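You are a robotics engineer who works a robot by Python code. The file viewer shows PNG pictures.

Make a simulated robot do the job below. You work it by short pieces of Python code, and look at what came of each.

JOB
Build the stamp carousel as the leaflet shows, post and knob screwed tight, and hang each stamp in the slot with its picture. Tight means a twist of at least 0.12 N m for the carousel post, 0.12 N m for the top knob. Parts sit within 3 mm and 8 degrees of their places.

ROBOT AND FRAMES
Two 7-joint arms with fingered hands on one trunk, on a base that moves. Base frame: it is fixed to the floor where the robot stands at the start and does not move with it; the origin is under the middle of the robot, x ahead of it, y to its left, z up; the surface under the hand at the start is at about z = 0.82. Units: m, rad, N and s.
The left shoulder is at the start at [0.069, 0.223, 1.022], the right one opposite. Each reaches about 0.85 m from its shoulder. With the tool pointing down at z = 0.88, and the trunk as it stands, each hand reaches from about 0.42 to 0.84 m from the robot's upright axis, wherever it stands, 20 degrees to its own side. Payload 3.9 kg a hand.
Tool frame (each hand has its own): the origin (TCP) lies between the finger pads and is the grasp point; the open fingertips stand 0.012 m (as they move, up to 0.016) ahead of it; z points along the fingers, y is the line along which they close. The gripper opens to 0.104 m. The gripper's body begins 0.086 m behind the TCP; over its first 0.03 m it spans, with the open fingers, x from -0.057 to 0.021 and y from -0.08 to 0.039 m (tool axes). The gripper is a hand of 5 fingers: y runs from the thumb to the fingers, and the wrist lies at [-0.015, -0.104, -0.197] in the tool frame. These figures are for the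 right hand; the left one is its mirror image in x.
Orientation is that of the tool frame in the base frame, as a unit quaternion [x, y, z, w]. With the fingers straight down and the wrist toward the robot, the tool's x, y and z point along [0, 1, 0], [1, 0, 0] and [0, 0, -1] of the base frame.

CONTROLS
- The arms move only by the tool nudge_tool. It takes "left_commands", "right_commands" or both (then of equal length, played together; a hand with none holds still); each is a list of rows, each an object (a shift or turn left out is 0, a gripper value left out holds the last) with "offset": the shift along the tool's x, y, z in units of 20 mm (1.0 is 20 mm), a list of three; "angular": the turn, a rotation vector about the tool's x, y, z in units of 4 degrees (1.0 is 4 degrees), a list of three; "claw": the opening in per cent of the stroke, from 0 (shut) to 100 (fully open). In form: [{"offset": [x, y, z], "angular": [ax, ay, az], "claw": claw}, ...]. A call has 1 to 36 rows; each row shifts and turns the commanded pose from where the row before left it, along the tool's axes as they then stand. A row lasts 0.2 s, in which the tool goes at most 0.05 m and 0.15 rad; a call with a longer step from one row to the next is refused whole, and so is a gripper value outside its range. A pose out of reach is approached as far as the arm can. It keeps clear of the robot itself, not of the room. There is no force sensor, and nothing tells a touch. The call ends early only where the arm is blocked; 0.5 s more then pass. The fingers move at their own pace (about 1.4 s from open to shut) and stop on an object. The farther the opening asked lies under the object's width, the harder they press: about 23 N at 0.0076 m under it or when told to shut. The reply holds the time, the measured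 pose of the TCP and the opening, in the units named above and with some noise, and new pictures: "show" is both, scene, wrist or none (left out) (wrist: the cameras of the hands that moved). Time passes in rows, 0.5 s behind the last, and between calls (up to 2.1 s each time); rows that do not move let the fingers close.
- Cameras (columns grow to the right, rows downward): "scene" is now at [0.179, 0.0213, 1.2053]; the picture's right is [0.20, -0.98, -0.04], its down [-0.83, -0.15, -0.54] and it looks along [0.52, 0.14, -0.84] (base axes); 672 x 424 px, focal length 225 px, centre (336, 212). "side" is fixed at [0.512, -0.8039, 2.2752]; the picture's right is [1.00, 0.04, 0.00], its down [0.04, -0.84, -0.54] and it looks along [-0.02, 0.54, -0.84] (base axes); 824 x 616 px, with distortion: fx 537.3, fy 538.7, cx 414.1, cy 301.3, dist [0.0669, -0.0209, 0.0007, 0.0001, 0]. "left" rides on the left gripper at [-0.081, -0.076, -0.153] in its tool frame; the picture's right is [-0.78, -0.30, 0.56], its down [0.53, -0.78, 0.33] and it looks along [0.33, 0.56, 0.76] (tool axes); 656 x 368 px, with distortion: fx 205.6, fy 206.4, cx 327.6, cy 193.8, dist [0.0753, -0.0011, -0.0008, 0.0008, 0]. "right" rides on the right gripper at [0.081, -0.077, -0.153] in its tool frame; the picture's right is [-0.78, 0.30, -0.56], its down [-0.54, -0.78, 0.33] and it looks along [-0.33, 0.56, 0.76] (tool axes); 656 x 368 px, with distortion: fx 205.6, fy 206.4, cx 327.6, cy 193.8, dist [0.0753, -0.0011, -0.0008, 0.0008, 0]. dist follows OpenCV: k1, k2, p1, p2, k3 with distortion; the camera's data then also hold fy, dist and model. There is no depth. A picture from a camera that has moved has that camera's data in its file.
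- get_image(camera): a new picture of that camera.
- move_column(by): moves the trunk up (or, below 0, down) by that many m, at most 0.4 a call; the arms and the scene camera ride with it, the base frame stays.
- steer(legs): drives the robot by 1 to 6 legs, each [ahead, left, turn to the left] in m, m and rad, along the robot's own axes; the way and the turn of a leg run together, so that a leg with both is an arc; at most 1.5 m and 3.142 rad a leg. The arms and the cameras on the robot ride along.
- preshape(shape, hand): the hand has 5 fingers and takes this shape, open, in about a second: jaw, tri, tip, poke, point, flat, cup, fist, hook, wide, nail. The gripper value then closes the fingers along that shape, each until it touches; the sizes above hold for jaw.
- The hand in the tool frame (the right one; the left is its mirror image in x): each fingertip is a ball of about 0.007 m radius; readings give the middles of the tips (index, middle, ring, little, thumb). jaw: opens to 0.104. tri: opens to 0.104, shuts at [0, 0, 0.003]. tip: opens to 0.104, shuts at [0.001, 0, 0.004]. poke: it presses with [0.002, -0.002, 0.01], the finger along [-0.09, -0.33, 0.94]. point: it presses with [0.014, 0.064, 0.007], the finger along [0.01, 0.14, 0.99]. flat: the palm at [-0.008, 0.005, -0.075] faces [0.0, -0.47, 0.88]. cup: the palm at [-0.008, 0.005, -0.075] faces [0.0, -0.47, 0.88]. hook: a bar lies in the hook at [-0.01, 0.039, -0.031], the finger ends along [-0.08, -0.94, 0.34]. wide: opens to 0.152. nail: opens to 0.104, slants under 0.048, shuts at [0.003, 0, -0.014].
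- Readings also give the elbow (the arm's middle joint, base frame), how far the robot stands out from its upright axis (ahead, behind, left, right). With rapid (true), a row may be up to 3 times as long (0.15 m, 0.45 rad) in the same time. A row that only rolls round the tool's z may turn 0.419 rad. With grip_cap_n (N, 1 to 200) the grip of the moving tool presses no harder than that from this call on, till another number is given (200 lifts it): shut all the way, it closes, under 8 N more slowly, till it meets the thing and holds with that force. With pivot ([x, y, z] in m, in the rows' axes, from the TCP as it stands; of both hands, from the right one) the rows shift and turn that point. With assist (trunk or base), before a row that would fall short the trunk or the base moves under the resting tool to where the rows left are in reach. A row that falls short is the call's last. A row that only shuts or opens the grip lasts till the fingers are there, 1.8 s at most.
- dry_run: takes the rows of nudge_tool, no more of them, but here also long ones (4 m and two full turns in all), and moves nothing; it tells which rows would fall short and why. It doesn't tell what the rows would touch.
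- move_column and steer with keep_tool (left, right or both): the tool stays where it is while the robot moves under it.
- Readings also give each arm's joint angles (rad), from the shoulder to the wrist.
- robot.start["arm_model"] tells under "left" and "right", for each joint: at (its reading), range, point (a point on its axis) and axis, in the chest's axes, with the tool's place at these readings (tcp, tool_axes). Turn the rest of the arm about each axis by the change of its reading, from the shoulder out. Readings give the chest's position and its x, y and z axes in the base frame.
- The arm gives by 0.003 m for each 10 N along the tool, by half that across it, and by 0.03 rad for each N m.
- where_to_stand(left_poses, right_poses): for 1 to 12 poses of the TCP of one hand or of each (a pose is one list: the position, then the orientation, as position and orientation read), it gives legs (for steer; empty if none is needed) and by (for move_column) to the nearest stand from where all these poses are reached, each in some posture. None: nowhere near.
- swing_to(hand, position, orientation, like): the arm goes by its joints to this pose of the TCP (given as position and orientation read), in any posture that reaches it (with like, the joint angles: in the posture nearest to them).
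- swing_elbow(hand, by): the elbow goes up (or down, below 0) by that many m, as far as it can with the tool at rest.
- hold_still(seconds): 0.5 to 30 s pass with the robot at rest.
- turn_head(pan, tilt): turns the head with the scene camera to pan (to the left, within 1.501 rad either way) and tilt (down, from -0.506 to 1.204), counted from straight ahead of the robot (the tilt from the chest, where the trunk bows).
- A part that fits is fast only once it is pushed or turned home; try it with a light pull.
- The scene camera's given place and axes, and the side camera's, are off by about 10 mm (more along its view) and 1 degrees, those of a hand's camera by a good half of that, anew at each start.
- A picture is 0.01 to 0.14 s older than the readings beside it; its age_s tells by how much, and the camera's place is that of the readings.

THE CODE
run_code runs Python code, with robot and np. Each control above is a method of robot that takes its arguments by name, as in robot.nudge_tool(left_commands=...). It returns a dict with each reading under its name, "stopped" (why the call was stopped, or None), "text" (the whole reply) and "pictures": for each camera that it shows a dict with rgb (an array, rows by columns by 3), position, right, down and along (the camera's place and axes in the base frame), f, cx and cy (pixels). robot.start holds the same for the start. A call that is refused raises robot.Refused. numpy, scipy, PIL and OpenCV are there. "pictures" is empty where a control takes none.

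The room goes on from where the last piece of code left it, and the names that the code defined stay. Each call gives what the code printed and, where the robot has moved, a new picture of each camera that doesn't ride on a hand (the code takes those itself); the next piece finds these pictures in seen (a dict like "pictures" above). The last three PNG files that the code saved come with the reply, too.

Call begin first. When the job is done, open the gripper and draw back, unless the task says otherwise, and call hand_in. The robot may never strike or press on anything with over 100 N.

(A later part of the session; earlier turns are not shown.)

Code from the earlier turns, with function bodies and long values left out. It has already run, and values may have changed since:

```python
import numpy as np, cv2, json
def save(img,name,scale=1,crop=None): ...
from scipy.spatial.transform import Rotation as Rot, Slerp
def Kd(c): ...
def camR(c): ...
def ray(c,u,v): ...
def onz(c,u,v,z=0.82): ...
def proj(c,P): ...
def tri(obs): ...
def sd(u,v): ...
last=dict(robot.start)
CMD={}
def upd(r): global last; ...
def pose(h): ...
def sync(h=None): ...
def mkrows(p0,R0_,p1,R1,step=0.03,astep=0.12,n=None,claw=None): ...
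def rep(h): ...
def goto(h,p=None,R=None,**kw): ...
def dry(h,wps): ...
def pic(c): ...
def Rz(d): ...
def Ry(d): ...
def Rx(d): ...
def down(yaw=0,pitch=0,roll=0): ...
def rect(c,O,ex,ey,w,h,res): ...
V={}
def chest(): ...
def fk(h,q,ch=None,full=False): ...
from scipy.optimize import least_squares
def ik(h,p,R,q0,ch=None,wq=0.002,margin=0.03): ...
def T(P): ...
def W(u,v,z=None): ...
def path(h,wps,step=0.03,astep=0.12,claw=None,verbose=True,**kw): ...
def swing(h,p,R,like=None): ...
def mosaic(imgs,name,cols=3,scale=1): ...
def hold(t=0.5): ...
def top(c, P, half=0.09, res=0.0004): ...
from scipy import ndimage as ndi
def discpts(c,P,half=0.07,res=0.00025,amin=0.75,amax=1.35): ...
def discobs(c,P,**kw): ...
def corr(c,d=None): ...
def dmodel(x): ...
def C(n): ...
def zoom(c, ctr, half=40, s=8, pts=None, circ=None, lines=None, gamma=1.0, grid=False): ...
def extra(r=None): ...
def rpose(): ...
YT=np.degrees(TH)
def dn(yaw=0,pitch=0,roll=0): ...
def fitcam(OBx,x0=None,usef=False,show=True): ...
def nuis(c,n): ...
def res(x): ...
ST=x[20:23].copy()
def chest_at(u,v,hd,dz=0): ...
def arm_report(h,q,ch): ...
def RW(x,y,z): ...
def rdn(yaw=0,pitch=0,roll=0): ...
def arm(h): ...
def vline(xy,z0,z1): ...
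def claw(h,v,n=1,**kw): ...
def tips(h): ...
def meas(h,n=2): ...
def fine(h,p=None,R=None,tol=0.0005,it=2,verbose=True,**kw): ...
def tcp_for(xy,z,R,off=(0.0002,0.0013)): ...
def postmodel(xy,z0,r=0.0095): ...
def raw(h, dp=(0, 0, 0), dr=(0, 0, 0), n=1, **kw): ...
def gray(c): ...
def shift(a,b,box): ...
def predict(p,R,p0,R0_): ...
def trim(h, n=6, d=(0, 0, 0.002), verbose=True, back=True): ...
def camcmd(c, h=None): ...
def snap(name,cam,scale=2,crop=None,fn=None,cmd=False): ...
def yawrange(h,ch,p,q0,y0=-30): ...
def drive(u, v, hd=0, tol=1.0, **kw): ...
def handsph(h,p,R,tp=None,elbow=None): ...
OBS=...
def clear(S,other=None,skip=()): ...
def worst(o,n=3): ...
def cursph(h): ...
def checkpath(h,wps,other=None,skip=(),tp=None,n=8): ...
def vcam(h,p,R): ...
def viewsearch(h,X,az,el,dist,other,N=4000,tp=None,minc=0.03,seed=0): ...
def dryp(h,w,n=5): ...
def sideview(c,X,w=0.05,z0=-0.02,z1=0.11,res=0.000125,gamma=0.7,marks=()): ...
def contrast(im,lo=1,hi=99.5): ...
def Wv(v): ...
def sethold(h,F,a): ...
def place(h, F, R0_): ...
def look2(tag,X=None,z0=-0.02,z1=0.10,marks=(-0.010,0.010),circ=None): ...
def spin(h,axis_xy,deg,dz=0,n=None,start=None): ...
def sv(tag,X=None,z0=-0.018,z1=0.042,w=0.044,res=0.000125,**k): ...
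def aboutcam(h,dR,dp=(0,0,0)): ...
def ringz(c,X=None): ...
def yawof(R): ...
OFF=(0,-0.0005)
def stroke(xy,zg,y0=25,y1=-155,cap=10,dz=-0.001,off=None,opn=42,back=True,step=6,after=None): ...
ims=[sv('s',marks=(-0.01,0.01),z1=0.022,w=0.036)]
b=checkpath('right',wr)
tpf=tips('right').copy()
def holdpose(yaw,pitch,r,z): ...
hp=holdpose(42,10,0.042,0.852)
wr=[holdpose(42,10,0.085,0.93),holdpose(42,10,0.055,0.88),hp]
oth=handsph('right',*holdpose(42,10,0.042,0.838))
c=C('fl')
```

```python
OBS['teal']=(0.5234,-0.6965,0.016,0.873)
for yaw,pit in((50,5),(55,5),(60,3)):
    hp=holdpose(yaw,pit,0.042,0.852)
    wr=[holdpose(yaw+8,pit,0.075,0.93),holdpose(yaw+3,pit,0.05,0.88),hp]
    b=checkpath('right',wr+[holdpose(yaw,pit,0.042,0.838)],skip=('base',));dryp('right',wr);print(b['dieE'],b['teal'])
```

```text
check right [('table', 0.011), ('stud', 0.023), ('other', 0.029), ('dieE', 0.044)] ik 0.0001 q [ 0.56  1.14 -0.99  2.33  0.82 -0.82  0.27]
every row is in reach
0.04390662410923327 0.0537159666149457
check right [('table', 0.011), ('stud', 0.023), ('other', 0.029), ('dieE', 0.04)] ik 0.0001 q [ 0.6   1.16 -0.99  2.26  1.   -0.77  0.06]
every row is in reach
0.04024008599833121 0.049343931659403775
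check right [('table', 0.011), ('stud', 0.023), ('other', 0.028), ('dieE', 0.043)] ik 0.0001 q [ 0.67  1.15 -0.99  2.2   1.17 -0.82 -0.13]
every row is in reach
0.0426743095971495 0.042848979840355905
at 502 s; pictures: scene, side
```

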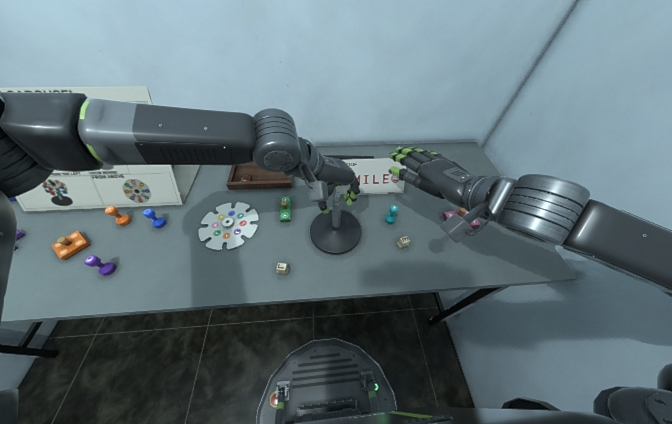

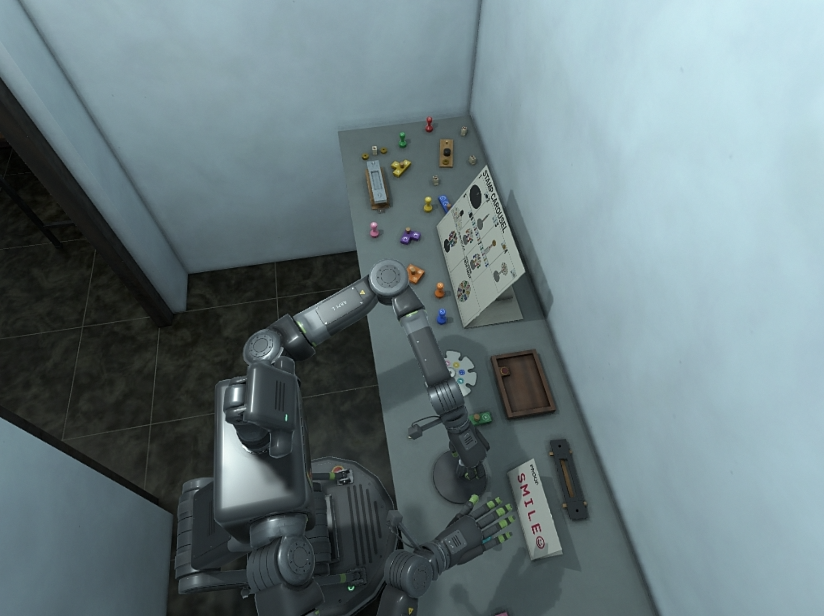

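```python
yaw,pit=50,5
wr=[holdpose(yaw+8,pit,0.075,0.93),holdpose(yaw+3,pit,0.05,0.88),holdpose(yaw,pit,0.042,0.852)]
path('right',wr,step=0.015,astep=0.08);arm('right');trim('right',4)
for z in(0.846,0.843,0.841,0.839,0.837,0.835):
    goto('right',*holdpose(yaw,pit,0.042,z),step=0.002,verbose=False);p,R=pose('right')
    print(z,'err',((p-CMD['right'][0])*1000).round(1),'tip z',((p+tips('right')@R.T)[:3,2]*1000).round(1),'tool z',(tips('right')[:3,2]*1000).round(1))
snap('fl','right',0);snap('sl','left',0);mosaic([V['fl'],V['sl']],'m.png',2,1.5)
```

```text
right t 505.7 p [ 0.5345 -0.536   0.8237] err mm [-2.  -1.1  0.4] rot err deg [0.2 0.1 0. ] w 0.0 q [0.557, 1.161, -0.944, 2.354, 0.859, -0.836, 0.267]
right elbow [ 0.166 -1.004  1.023] out [0.506, 0.386, 0.399, 0.591]
trim right [-0.7 -0.6 -0.8] [ 0.24  0.14 -0.  ] sd [0.6 1.1 0.1]
0.846 err [ 0.  -0.8  0.4] tip z [849.8 845.8 849.4] tool z [-24.3 -19.5 -23.8]
0.843 err [ 0.1  1.2 -0.2] tip z [846.2 842.2 845.8] tool z [-24.3 -19.5 -23.8]
0.841 err [-0.2 -1.3  0.4] tip z [844.8 840.8 844.4] tool z [-24.3 -19.5 -23.8]
0.839 err [ 0.  -0.5  0.6] tip z [843.2 839.2 842.8] tool z [-24.3 -19.5 -23.8]
0.837 err [-0.2  0.2  0.3] tip z [841.1 838.2 840.6] tool z [-24.3 -20.5 -23.8]
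0.835 err [0.2 0.4 1.8] tip z [841.2 839.  840.9] tool z [-24.3 -21.  -23.8]
at 513 s; pictures: scene, side, m.png
```

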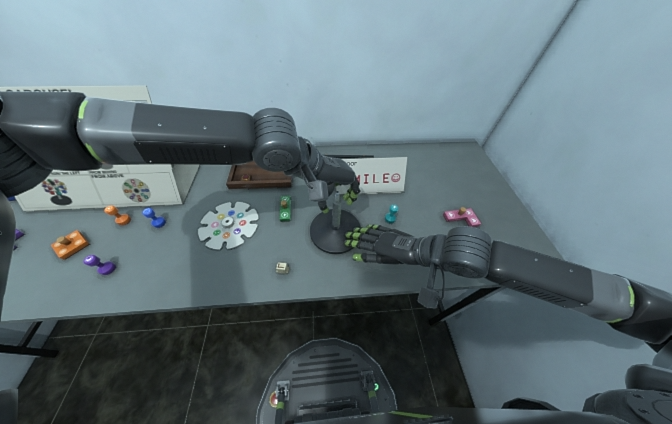

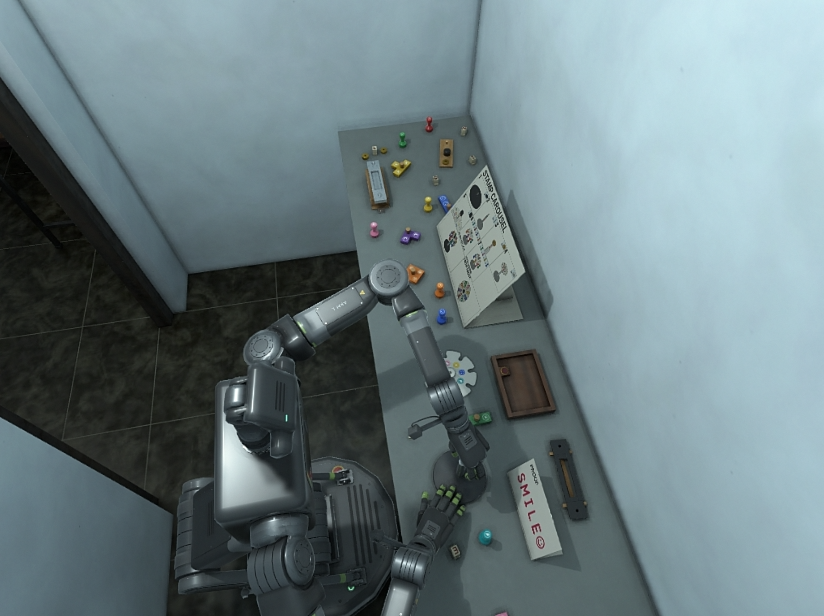

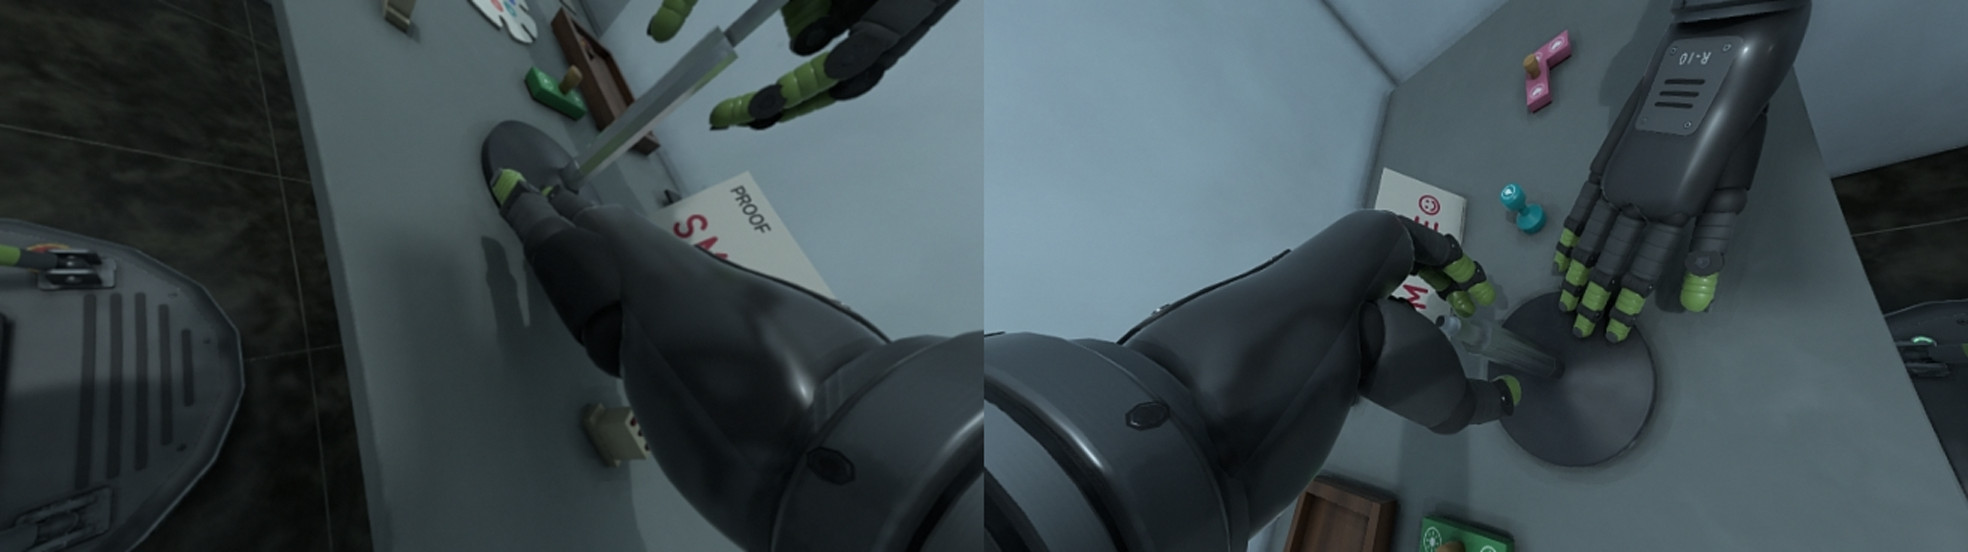

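```python
for z in(0.833,0.831):
    goto('right',*holdpose(yaw,pit,0.042,z),step=0.002,verbose=False);p,R=pose('right')
    print(z,'err',((p-CMD['right'][0])*1000).round(1),'tip z',((p+tips('right')@R.T)[:3,2]*1000).round(1),'tool z',(tips('right')[:3,2]*1000).round(1))
path('left',[(tcp_for(ST,0.935,dn(y),OFF),dn(y)) for y in np.linspace(-65,-20,7)],astep=0.14);trim('left',4)
claw('left',0,grip_cap_n=6);hold(0.5);claw('left',0,grip_cap_n=200)
def svp(): return sv('s',marks=(),z0=-0.018,z1=0.10,w=0.036,res=0.0002)
ims=[svp()]
for k in range(8):
    path('left',spin('left',ST,-15,-0.00005,4),astep=0.14,verbose=False);ims.append(svp())
    p,R=pose('left');print(k,last['left_gripper_width'],(tips('left')[[0,1,4],:2]*1000).round().tolist(),np.degrees(Rot.from_matrix(R@CMD['left'][1].T).as_rotvec()).round(1),(tips('right')[:3,0]*1000).round())
rep('left');rep('right')
mosaic(ims,'m.png',9,1.2)
```

```text
0.833 err [-0.9  0.7  1.1] tip z [838.7 837.5 838.2] tool z [-24.3 -22.  -23.8]
0.831 err [0.5 1.3 3.2] tip z [839.2 838.1 838.9] tool z [-24.3 -22.  -23.8]
left t 516.5 p [ 0.6123 -0.4086  0.9354] err mm [0.5 0.3 0.4] rot err deg [-0.2  0.1 -0.2] w 0.0443 q [1.871, 0.267, -1.855, 1.939, 1.037, -1.157, 1.51]
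trim left [ 1.7 -0.1  0.3] [-0.24  0.09 -0.25] sd [0.5 1.  0.4]
0 0.0104 [[-11.0, 13.0], [10.0, 11.0], [-1.0, -15.0]] [ 0.1 -0.2  0.6] [ 12. -10. -33.]
1 0.0097 [[-9.0, 13.0], [10.0, 11.0], [-1.0, -15.0]] [ 0.3 -0.4  0.3] [ 12. -11. -33.]
2 0.0099 [[-10.0, 11.0], [9.0, 11.0], [1.0, -15.0]] [ 0.  -0.1  0.3] [ 12. -11. -33.]
3 0.0105 [[-8.0, 11.0], [9.0, 12.0], [-0.0, -15.0]] [-0.2 -0.3  0.2] [ 12. -11. -33.]
4 0.0104 [[-5.0, 13.0], [8.0, 13.0], [1.0, -14.0]] [-0.4 -0.4  0.3] [ 12. -10. -33.]
5 0.0102 [[-7.0, 13.0], [8.0, 13.0], [1.0, -14.0]] [-0.3  0.   0.3] [ 12. -10. -33.]
6 0.0101 [[-12.0, 10.0], [9.0, 13.0], [2.0, -15.0]] [-0.1  0.   0.7] [ 12. -11. -33.]
7 0.0105 [[-6.0, 12.0], [10.0, 12.0], [-1.0, -15.0]] [ 0.1 -0.   0.3] [ 12. -11. -33.]
left t 534.1 p [ 0.6109 -0.4089  0.9356] err mm [-0.1  0.4  1. ] rot err deg [ 0.1 -0.   0.3] w 0.0105 q [1.578, 0.154, -1.552, 1.182, 2.162, -1.468, -1.449]
right t 534.1 p [ 0.5371 -0.5334  0.8055] err mm [0.6 1.5 3.2] rot err deg [ 1.2 -0.9 -0. ] w 0.0 q [0.538, 1.147, -0.998, 2.314, 0.78, -0.766, 0.276]
at 534 s; pictures: scene, side, m.png
```

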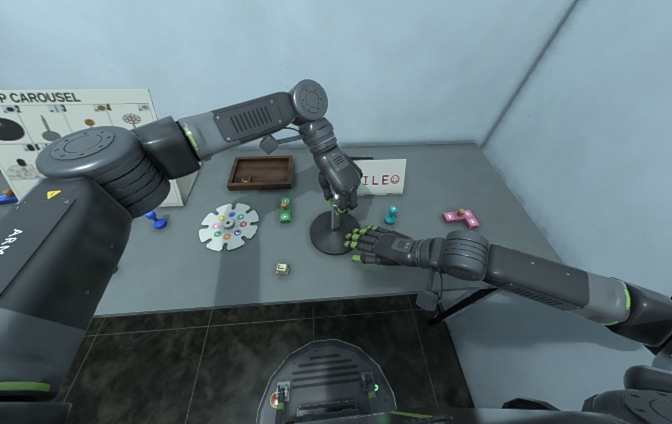

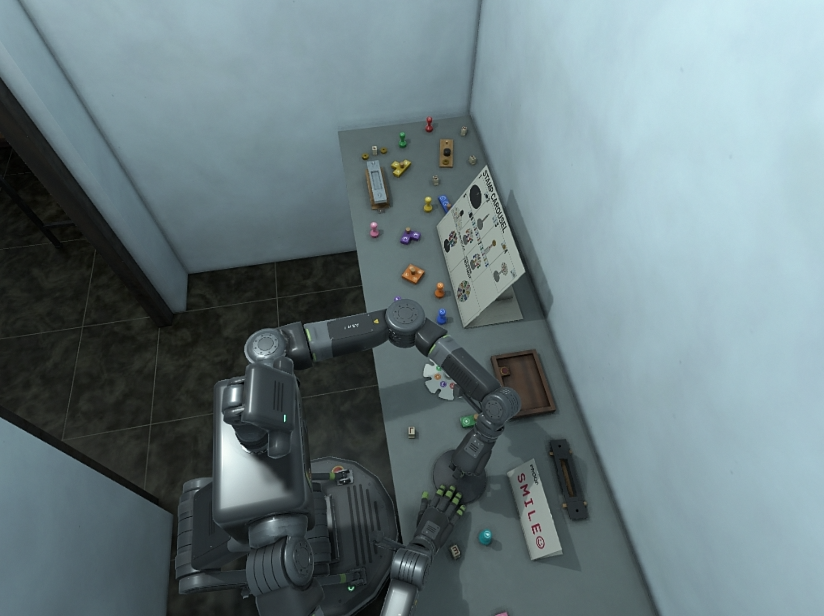

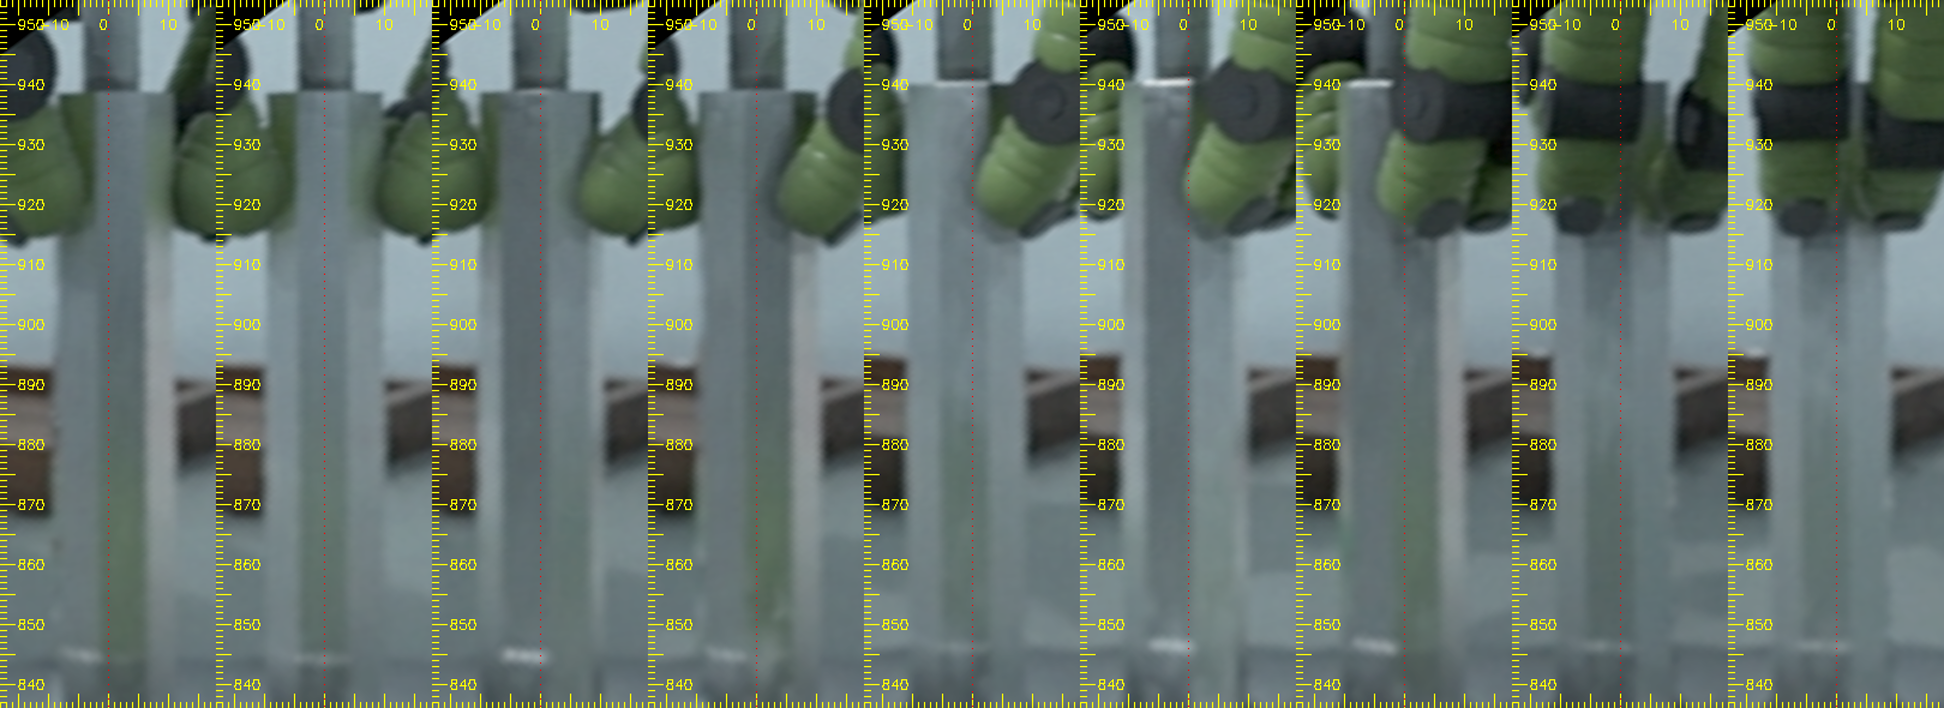

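```python
def camshift(a,b,mask=None,zplane=0.82):
    # rigid motion of the camera between two pictures, from features on the bench
    ga,gb=[cv2.cvtColor(x['rgb'],cv2.COLOR_RGB2GRAY) for x in(a,b)]
    m=np.zeros_like(ga);m[:, :]=255
    if a['cam']=='left': cv2.fillPoly(m,[np.array([(0,190),(250,120),(360,150),(365,280),(200,368),(0,368)],np.int32)],0)
    else: cv2.fillPoly(m,[np.array([(656,190),(406,120),(296,150),(291,280),(456,368),(656,368)],np.int32)],0)
    p=cv2.goodFeaturesToTrack(ga,200,0.02,6,mask=m);q,st,_=cv2.calcOpticalFlowPyrLK(ga,gb,p,None,winSize=(15,15),maxLevel=2)
    p,q=p[st[:,0]==1,0],q[st[:,0]==1,0];P=np.array([onz(a,*u,zplane+0.02) for u in p]);ok=np.linalg.norm(P-a['position'],axis=1)<0.7;ok&=np.array([ray(a,*u)[1][2]<0 for u in p]);P,q=P[ok],q[ok]
    def res(x):
        o=dict(a);dR=Rot.from_rotvec(x[3:]).as_matrix();o['position']=dR@(a['position']-a['tp'])+a['tp']+x[:3]
        for k in('right','down','along'): o[k]=dR@a[k]
        return (proj(o,P)-q).ravel()
    s=least_squares(res,np.zeros(6),loss='soft_l1',f_scale=0.15,x_scale=0.001);return (s.x[:3]*1000).round(2),np.degrees(s.x[3:]).round(3),len(P),np.median(np.abs(s.fun)).round(3)
ims=[svp()]
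path('left',spin('left',ST,-15,0,6),astep=0.14);ims.append(svp());print((tips('left')[[0,1,4],:2]*1000).round().tolist())
a=snap('ta','left',0);ya=last['left_joint angles']
claw('left',42);hold();b=snap('tb','left',0);rep('left');ims.append(svp())
print('spring back',camshift(a,b))
path('left',[(tcp_for(ST,0.935,dn(y),OFF),dn(y)) for y in np.linspace(-155,-55,14)],astep=0.14);ims.append(svp())
claw('left',0,grip_cap_n=6);hold(0.5);claw('left',0,grip_cap_n=200)
for k in range(5):
    path('left',spin('left',ST,-10,0,4),astep=0.14,verbose=False);ims.append(svp())
    p,R=pose('left');print(k,last['left_gripper_width'],(tips('left')[[0,1,4],:2]*1000).round().tolist(),np.degrees(Rot.from_matrix(R@CMD['left'][1].T).as_rotvec()).round(1))
a=snap('ta','left',0);claw('left',42);hold();b=snap('tb','left',0);print('spring back',camshift(a,b))
mosaic(ims,'m.png',9,1.2)
```

```text
left t 535.9 p [ 0.6105 -0.4081  0.9355] err mm [-0.4  1.1  0.9] rot err deg [-0.1  0.   0.2] w 0.0105 q [1.574, 0.054, -1.557, 1.035, 2.164, -1.648, -1.702]
[[-6.0, 12.0], [10.0, 12.0], [1.0, -15.0]]
left t 538.9 p [ 0.611  -0.4089  0.9333] err mm [ 0.1  0.3 -1.3] rot err deg [0.  0.  0.2] w 0.0441 q [1.576, 0.051, -1.555, 1.03, 2.162, -1.649, -1.703]
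spring back (array([1.02, 0.04, 0.09]), array([ 0.023,  0.032, -0.106]), 54, np.float64(0.071))
left t 542.2 p [ 0.6117 -0.4085  0.937 ] err mm [0.  0.7 2. ] rot err deg [-0.1 -0.   0.4] w 0.0441 q [1.881, 0.368, -1.943, 1.864, 1.292, -0.698, 0.733]
0 0.013 [[-8.0, 14.0], [10.0, 11.0], [-0.0, -15.0]] [-0.2 -0.1  0.2]
1 0.011 [[-9.0, 13.0], [10.0, 10.0], [-0.0, -15.0]] [ 0.  -0.5  0.4]
2 0.0108 [[-10.0, 13.0], [9.0, 9.0], [-1.0, -14.0]] [-0.1 -0.6  0.2]
3 0.0108 [[-10.0, 13.0], [10.0, 10.0], [-1.0, -14.0]] [ 0.1 -0.3  0.2]
4 0.0109 [[-10.0, 13.0], [10.0, 10.0], [-1.0, -14.0]] [-0.2 -0.5  0.5]
spring back (array([-1.45,  0.52, -0.04]), array([ 0.075, -0.011,  0.082]), 94, np.float64(0.194))
at 554 s; pictures: scene, side, m.png
```

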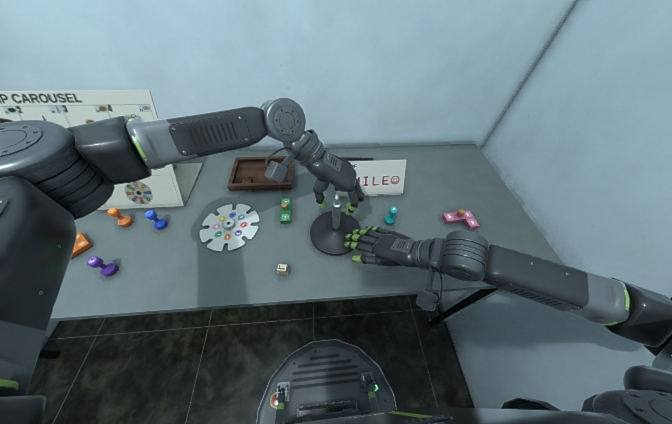

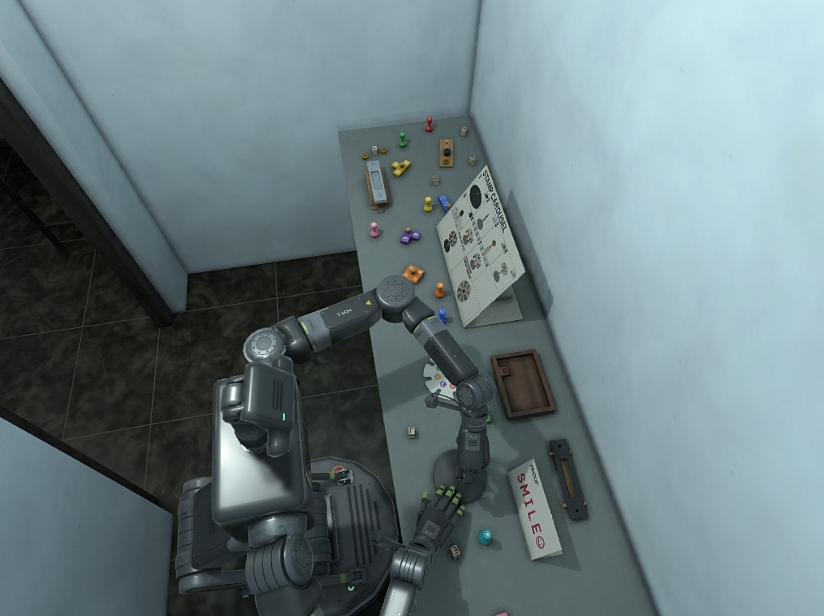

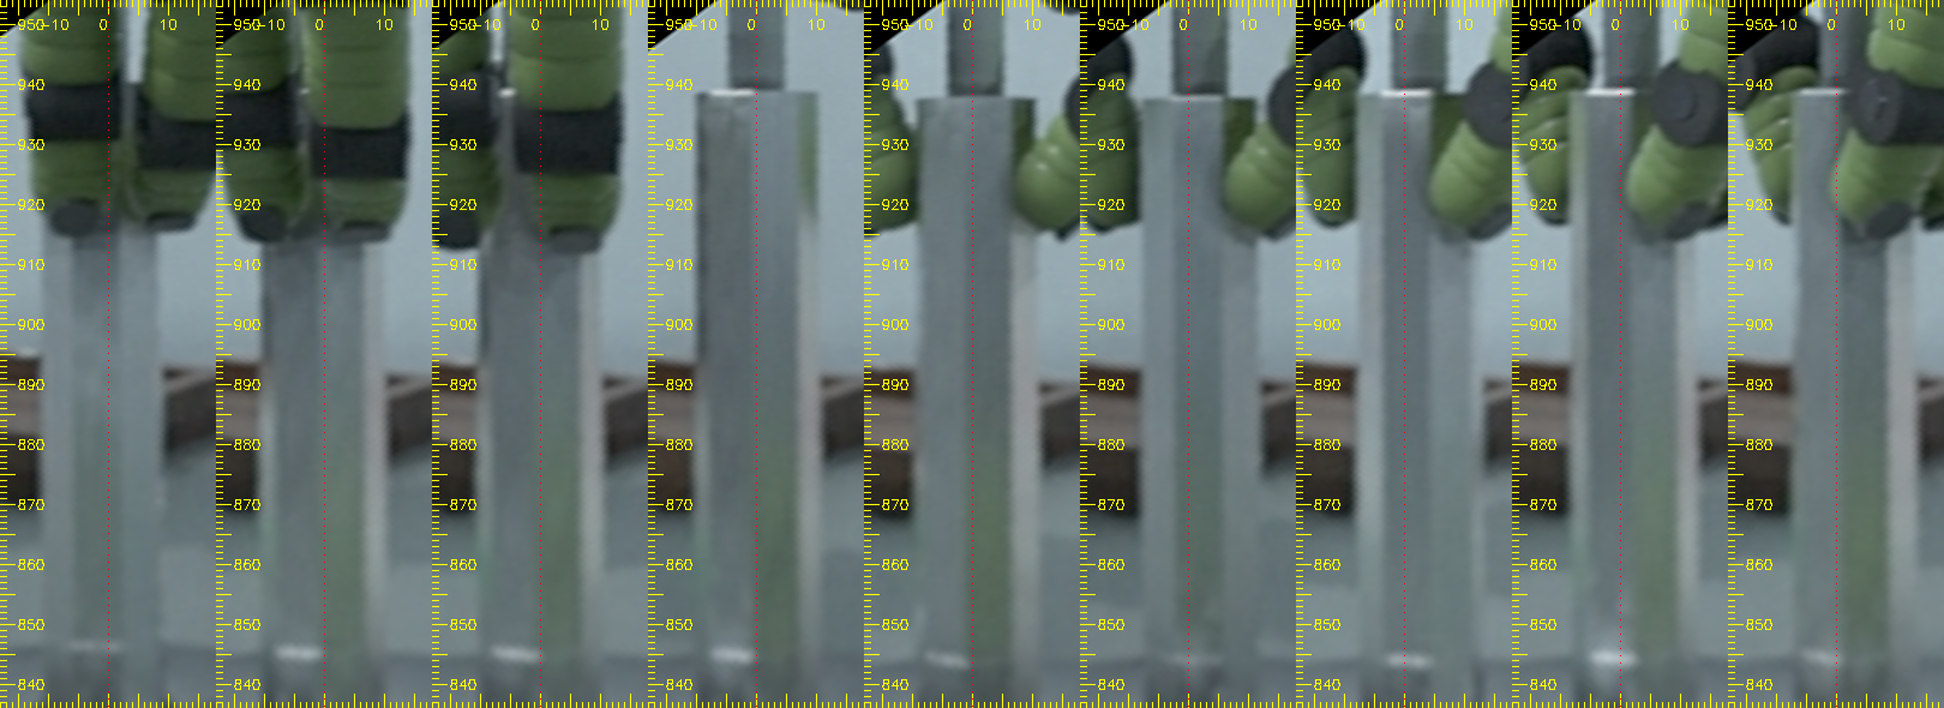

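```python
rep('right');print(tips('right')*1000)
def basetop(c,z=0.832,half=0.08,res=0.0003):
    im=top(c,np.r_[ST[:2],z],half,res).astype(float).mean(2)
    hp=im-cv2.GaussianBlur(im,(0,0),25);o=np.clip(128+hp*14,0,255).astype(np.uint8);return np.dstack([o]*3)
def avgsnap(name,cam,n=6):
    cs=[snap(name,cam,0) for i in range(n)];V[name]['rgb']=np.mean([c['rgb'] for c in cs],0).round().astype(np.uint8);return C(name)
a=avgsnap('ta','left',4)
ims=[zoom(a,np.r_[ST[:2],0.83],(70,70),4,gamma=0.6,circ=[(np.r_[ST[:2],0.82],0.07),(np.r_[ST[:2],0.827],0.07)]),basetop(a),basetop(C('b3')),]
mosaic(ims,'m.png',3)
```

```text
right t 554.1 p [ 0.5362 -0.5328  0.8067] err mm [-0.3  2.1  4.4] rot err deg [ 1.1 -1.  -0. ] w 0.0 q [0.532, 1.147, -1.0, 2.309, 0.78, -0.759, 0.274]
[[ 12.3  96.1 -24.3]
 [-11.3 106.5 -19.7]
 [-33.   97.7 -23.8]
 [-55.7  75.7 -36.7]
 [ 41.1  57.4 -46.6]]
at 554 s; pictures: m.png
```

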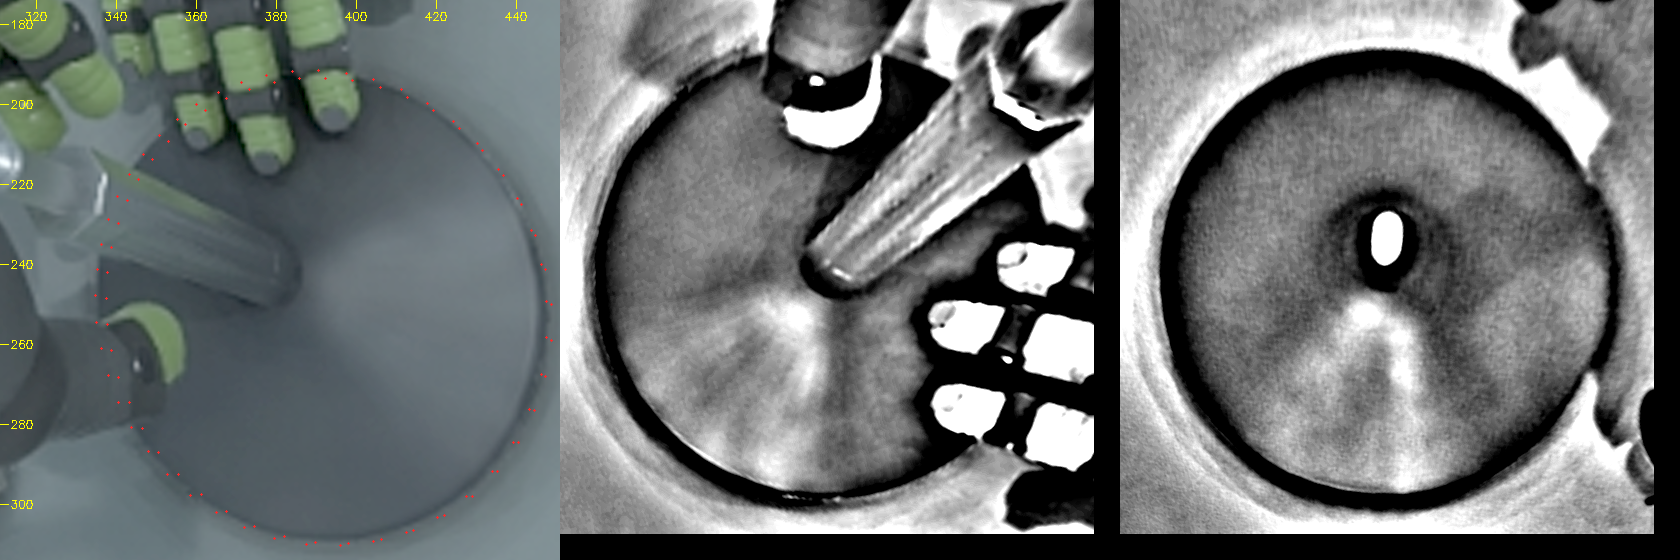

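```python
def rstate():
    p,R=pose('right');print('cmd tip z',((CMD['right'][0]+CMD['right'][1]@tpf[1])[2]*1000).round(1),'err',((p-CMD['right'][0])*1000).round(1),np.degrees(Rot.from_matrix(R@CMD['right'][1].T).as_rotvec()).round(1),'tip z',((p+tips('right')@R.T)[:3,2]*1000).round(1),'tool',(tips('right')[:3,[0,2]]*1000).round(1).tolist())
rstate()
for d in(0.002,0.003,0.003,0.004):
    raw('right',(0,0,d),n=2);hold();rstate()
```

```text
cmd tip z 831.0 err [-0.3  2.1  4.4] [ 1.1 -1.  -0. ] tip z [841.6 838.3 841.5] tool [[12.3, -24.3], [-11.3, -19.7], [-33.0, -23.8]]
cmd tip z 833.0 err [0.7 1.6 1.6] [ 0.9 -0.8 -0. ] tip z [840.4 836.3 840.3] tool [[12.3, -24.3], [-11.4, -19.1], [-33.0, -23.8]]
cmd tip z 836.0 err [-0.2  0.4  1.2] [ 0.3 -0.4  0.1] tip z [841.8 836.7 841.7] tool [[12.3, -24.3], [-10.1, -18.3], [-33.0, -23.8]]
cmd tip z 839.0 err [ 0.1  0.3 -0.2] [-0.  -0.4  0. ] tip z [842.8 837.  842.7] tool [[12.3, -24.3], [-10.0, -17.6], [-33.0, -23.8]]
cmd tip z 843.0 err [1.3 0.2 0.3] [-0.1 -0.1  0. ] tip z [847.1 844.3 846.9] tool [[12.3, -24.3], [-11.0, -20.6], [-33.0, -23.8]]
at 559 s; pictures: scene, side
```

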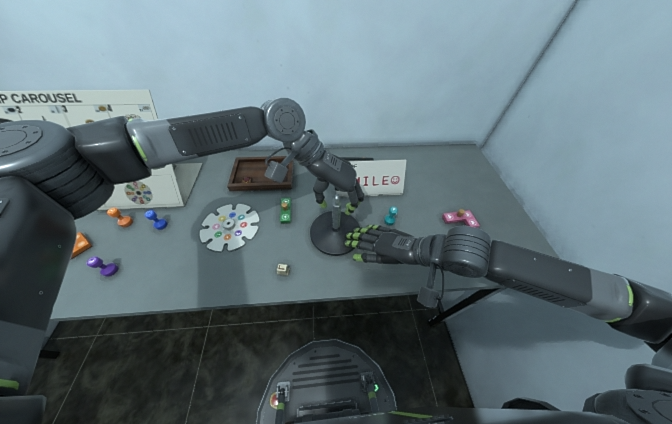

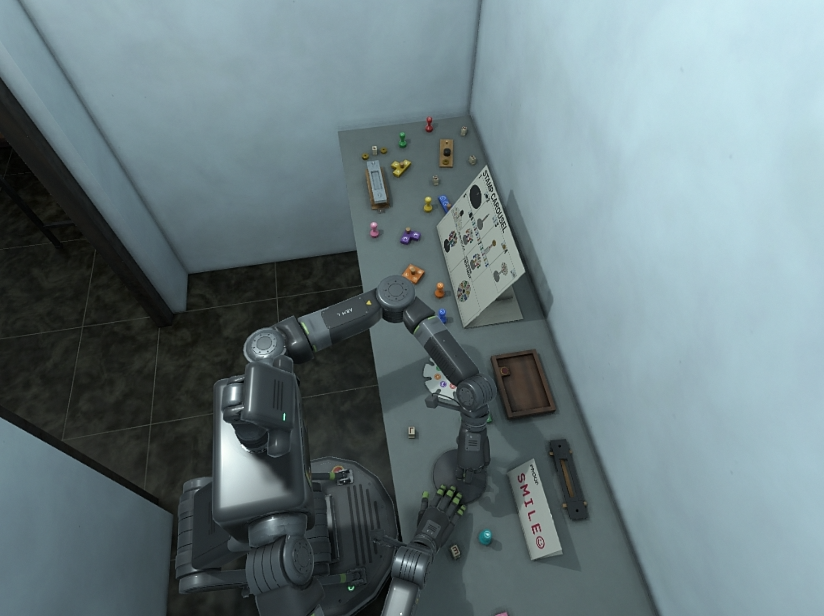

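```python
path('left',[(tcp_for(ST,0.933,dn(y),OFF),dn(y)) for y in np.linspace(-105,10,16)],astep=0.14);trim('left',4)
goto('right',*holdpose(yaw,pit,0.046,0.827),step=0.003,verbose=False);hold();rstate()
claw('left',0,grip_cap_n=6);hold(0.5);claw('left',0,grip_cap_n=200)
def svp(): return sv('s',marks=(),z0=-0.022,z1=0.05,w=0.032,res=0.0002)
ims=[svp()]
for k in range(11):
    path('left',spin('left',ST,-15,-0.00005,4),astep=0.14,verbose=False);ims.append(svp())
    p,R=pose('left');pr_,Rr_=pose('right')
    print(k,last['left_gripper_width'],(tips('left')[[0,1,4],:2]*1000).round().tolist(),np.degrees(Rot.from_matrix(R@CMD['left'][1].T).as_rotvec()).round(1),'R',np.degrees(Rot.from_matrix(Rr_@CMD['right'][1].T).as_rotvec()).round(1),(tips('right')[1,0]*1000).round())
a=snap('ta','left',0);claw('left',42);hold();b=snap('tb','left',0);print('spring back',camshift(a,b))
mosaic(ims,'m.png',6,1.5)
```

```text
left t 563.1 p [ 0.6121 -0.4074  0.9321] err mm [ 0.3  1.3 -0.9] rot err deg [0.2 0.  0.3] w 0.0439 q [1.908, 0.07, -1.927, 1.834, 1.15, -1.424, 2.023]
trim left [0.9 1.3 0. ] [ 0.28 -0.15  0.21] sd [0.8 0.6 0.5]
cmd tip z 827.0 err [1.7 0.4 4.4] [ 1.2 -0.9 -0.1] tip z [838.9 837.8 836.9] tool [[11.7, -25.7], [-10.4, -23.0], [-32.6, -23.4]]
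0 0.0114 [[-9.0, 11.0], [9.0, 11.0], [0.0, -16.0]] [-0.4 -0.3  0.3] R [ 1.5 -1.3  0.1] -11.0
1 0.0109 [[-8.0, 11.0], [10.0, 11.0], [-1.0, -16.0]] [-0.3 -0.2  0.4] R [ 1.6 -1.3  0.1] -11.0
2 0.0089 [[-10.0, 11.0], [10.0, 11.0], [-3.0, -15.0]] [-0.  -0.2  0.6] R [ 1.5 -1.3 -0. ] -11.0
3 0.0089 [[-9.0, 10.0], [9.0, 11.0], [-1.0, -15.0]] [-0.3 -0.   0.1] R [ 1.6 -1.3 -0. ] -11.0
4 0.0099 [[-9.0, 10.0], [9.0, 12.0], [-1.0, -14.0]] [-0.4  0.2  0.3] R [ 1.5 -1.4 -0. ] -11.0
5 0.0098 [[-7.0, 7.0], [8.0, 14.0], [-1.0, -14.0]] [-0.5  0.1  0.3] R [ 1.6 -1.4 -0.1] -11.0
6 0.0097 [[-6.0, 1.0], [8.0, 14.0], [-1.0, -13.0]] [-0.2  0.2  0. ] R [ 1.3 -1.4 -0. ] -11.0
7 0.0097 [[-6.0, -3.0], [6.0, 12.0], [2.0, -12.0]] [-0.3  0.2 -0. ] R [ 1.3 -1.2 -0.3] -11.0
8 0.0035 [[-8.0, 0.0], [7.0, 7.0], [-1.0, -4.0]] [-0.3  0.5  0.2] R [ 1.3 -1.1 -0.5] -11.0
9 0.0 [[-8.0, 2.0], [9.0, 3.0], [0.0, 2.0]] [-0.4  0.3  0. ] R [ 1.4 -1.2 -0.4] -10.0
10 0.0 [[-8.0, 2.0], [10.0, 2.0], [0.0, 2.0]] [-0.1  0.   0.4] R [ 1.3 -1.1 -0.5] -11.0
spring back (array([ 1.2 , -1.81, -0.65]), array([-0.256,  0.364, -0.452]), 56, np.float64(0.408))
at 587 s; pictures: scene, side, m.png
```

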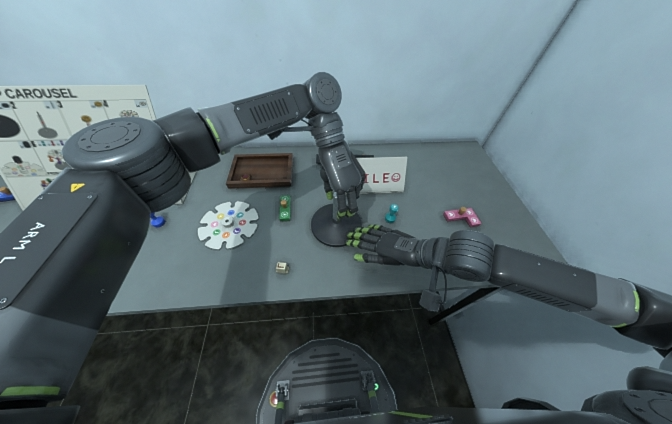

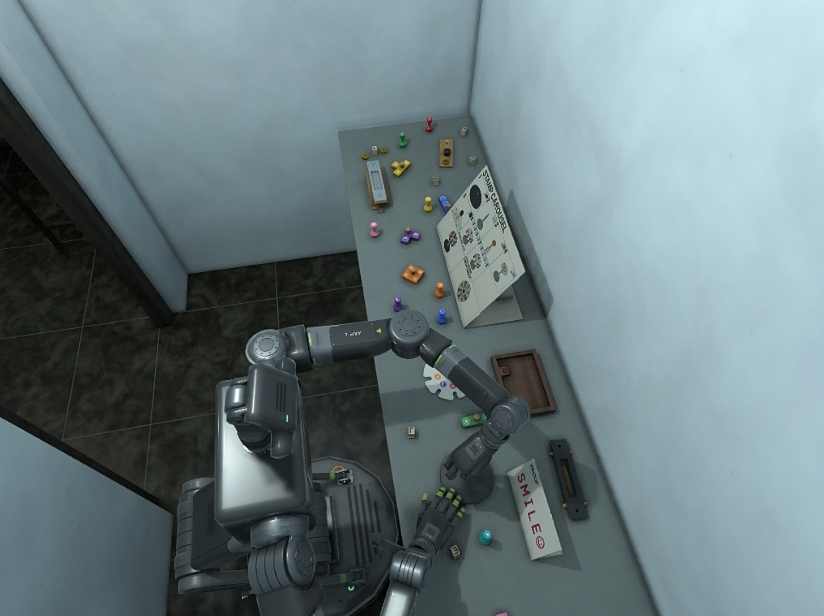

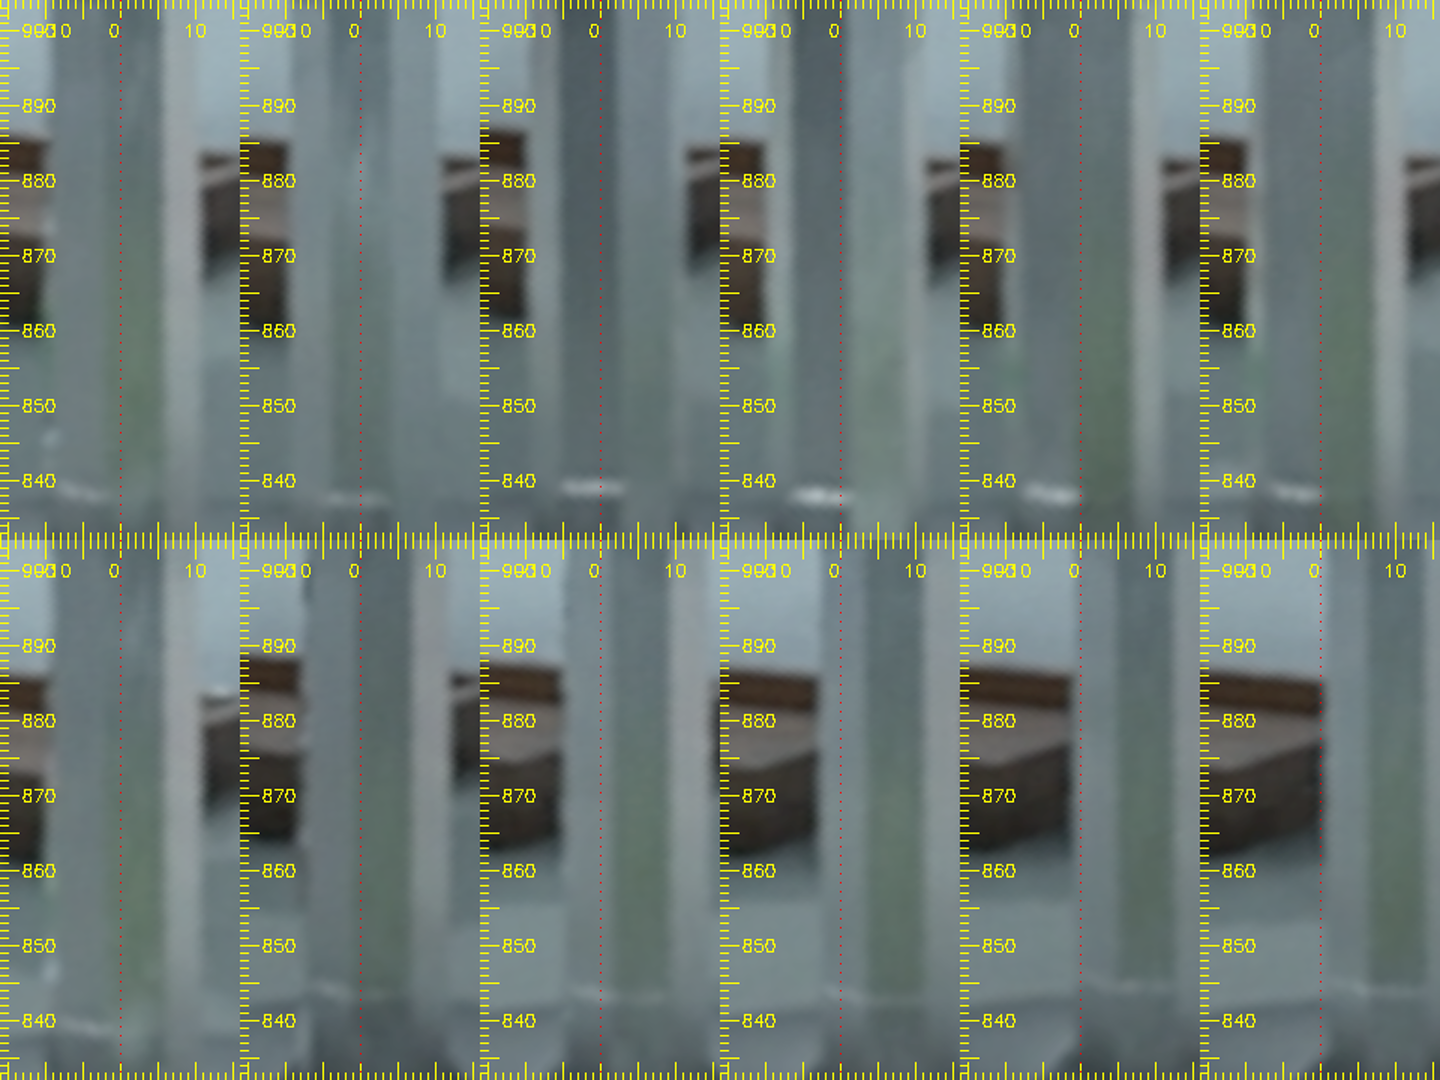

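```python
rstate();rep('left');print(tips('left')[[0,1,4]]*1000)
a=snap('ta','left',0);b=snap('tb','right',0)
mosaic([zoom(a,(365,240),(90,75),5,gamma=0.6,circ=[(np.r_[ST[:2],0.82],0.07),(np.r_[ST[:2],0.827],0.07)]),zoom(b,(420,75),(90,75),5,gamma=0.7)],'m.png',2)
```

```text
cmd tip z 827.0 err [3.4 1.2 6.4] [ 1.5 -1.  -0.5] tip z [839.9 836.2 839.5] tool [[11.0, -24.0], [-9.5, -19.0], [-32.6, -23.4]]
left t 587.3 p [ 0.6123 -0.4089  0.9327] err mm [1.4 0.3 0.2] rot err deg [-0.2  0.2  0.3] w 0.0438 q [1.611, 0.052, -1.585, 1.035, 2.204, -1.641, -1.703]
[[ -8.9  29.3   3.9]
 [  9.3  28.8   4. ]
 [  0.1 -30.1   3.3]]
at 587 s; pictures: m.png
```

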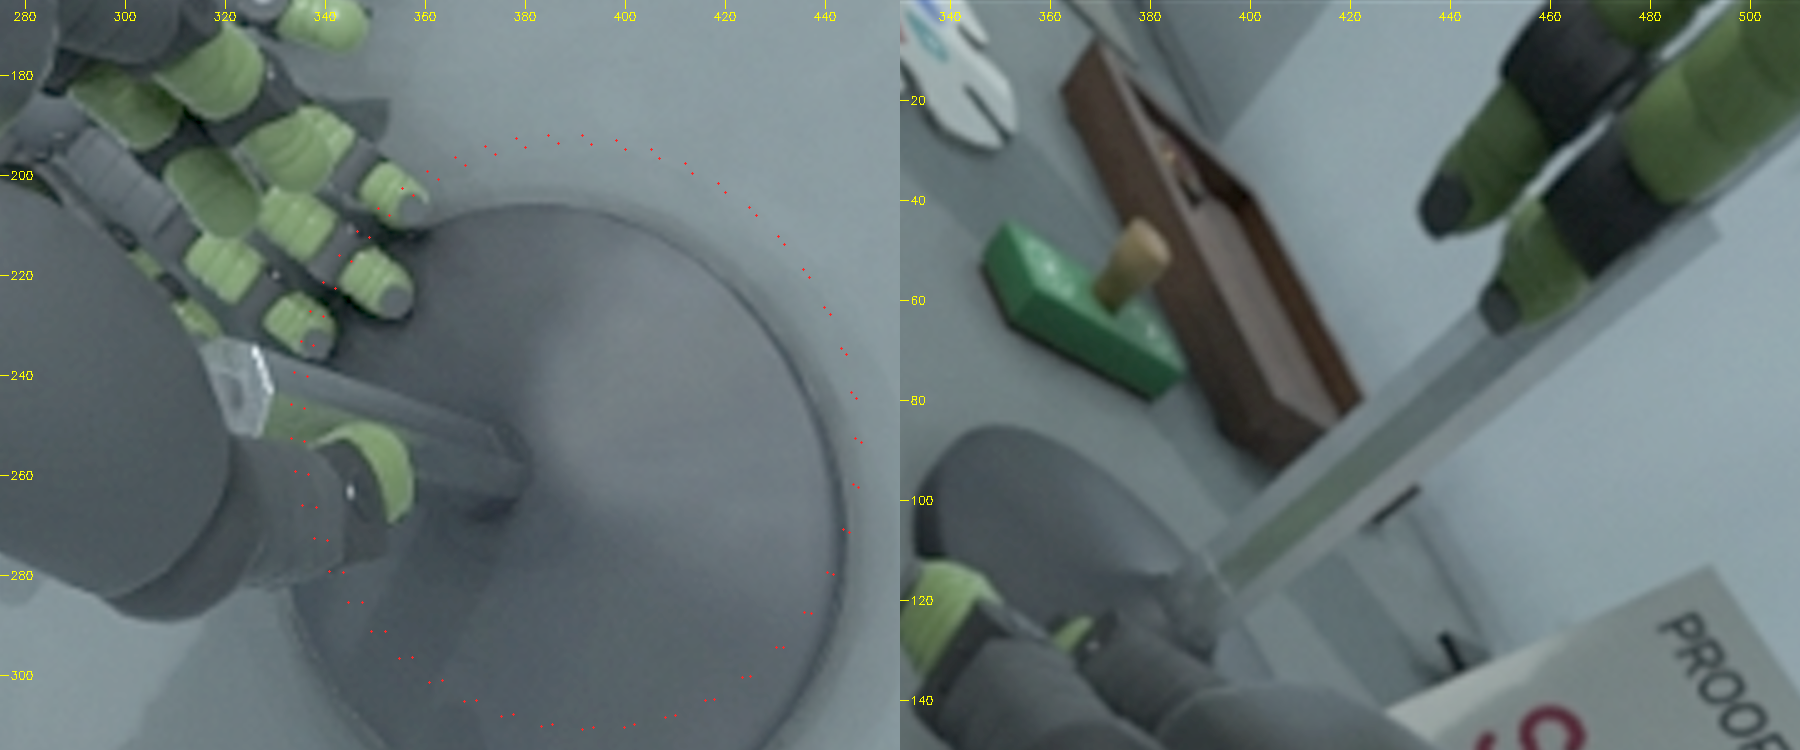

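```python
def samp(c,P):
    uv=proj(c,P.reshape(-1,3)).reshape(P.shape[:-1]+(2,)).astype(np.float32)
    return cv2.remap(c['rgb'],uv[...,0],uv[...,1],cv2.INTER_LINEAR).astype(float)
def rimfit(c,xy,R0_=0.0695,zt=0.826,zb=0.82,search=0.008,sign=1,free=False):
    xy=np.array(xy[:2],float);an=np.linspace(0,2*np.pi,120,endpoint=False);D=np.c_[np.cos(an),np.sin(an)]
    for it in range(3):
        rr=np.arange(-search,search,0.0002)+R0_
        facing=((c['position'][:2]-(xy+R0_*D))*D).sum(1)>0;z=np.where(facing,zb,zt)
        P=np.zeros((120,len(rr),3));P[...,:2]=xy+D[:,None]*rr[None,:,None];P[...,2]=z[:,None]
        I=samp(c,P).mean(2);g=sign*ndi.gaussian_filter1d(I,3,axis=1,order=1);k=g.argmax(1);ok=(g.max(1)>0.8)&(k>2)&(k<len(rr)-3)
        E=(xy+D*rr[k][:,None])[ok]
        s=least_squares(lambda x:np.linalg.norm(E-x[:2],axis=1)-(x[2] if free else R0_),np.r_[xy,R0_],loss='cauchy',f_scale=0.0004)
        xy=s.x[:2];search=max(0.003,search/2)
    return xy,s.x[2],int((np.abs(s.fun)<0.0006).sum())
print('old',rimfit(C('b3'),ST,free=True),rimfit(C('b2'),ST,free=True),rimfit(C('a1l'),ST,free=True))
g0=onz(a,386.5,266,0.823);print(g0)
B1=rimfit(a,g0,search=0.012,free=True);print(B1,T(B1[0]),(CMD['left'][1].T@(np.r_[B1[0],0.933]-CMD['left'][0]))*1000)
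```

```text
old (array([ 0.6119, -0.4085]), np.float64(0.06971598823275889), 98) (array([ 0.6133, -0.4101]), np.float64(0.07057839990333573), 78) (array([ 0.6123, -0.4072]), np.float64(0.07046762941092928), 64)
[ 0.6335 -0.3975  0.823 ]
(array([ 0.6316, -0.4098]), np.float64(0.07113381636146236), 71) [ 0.5176 -0.5469] [ 13.4211 -15.7819  -0.55  ]
at 587 s; pictures: none, as the robot has not moved
```

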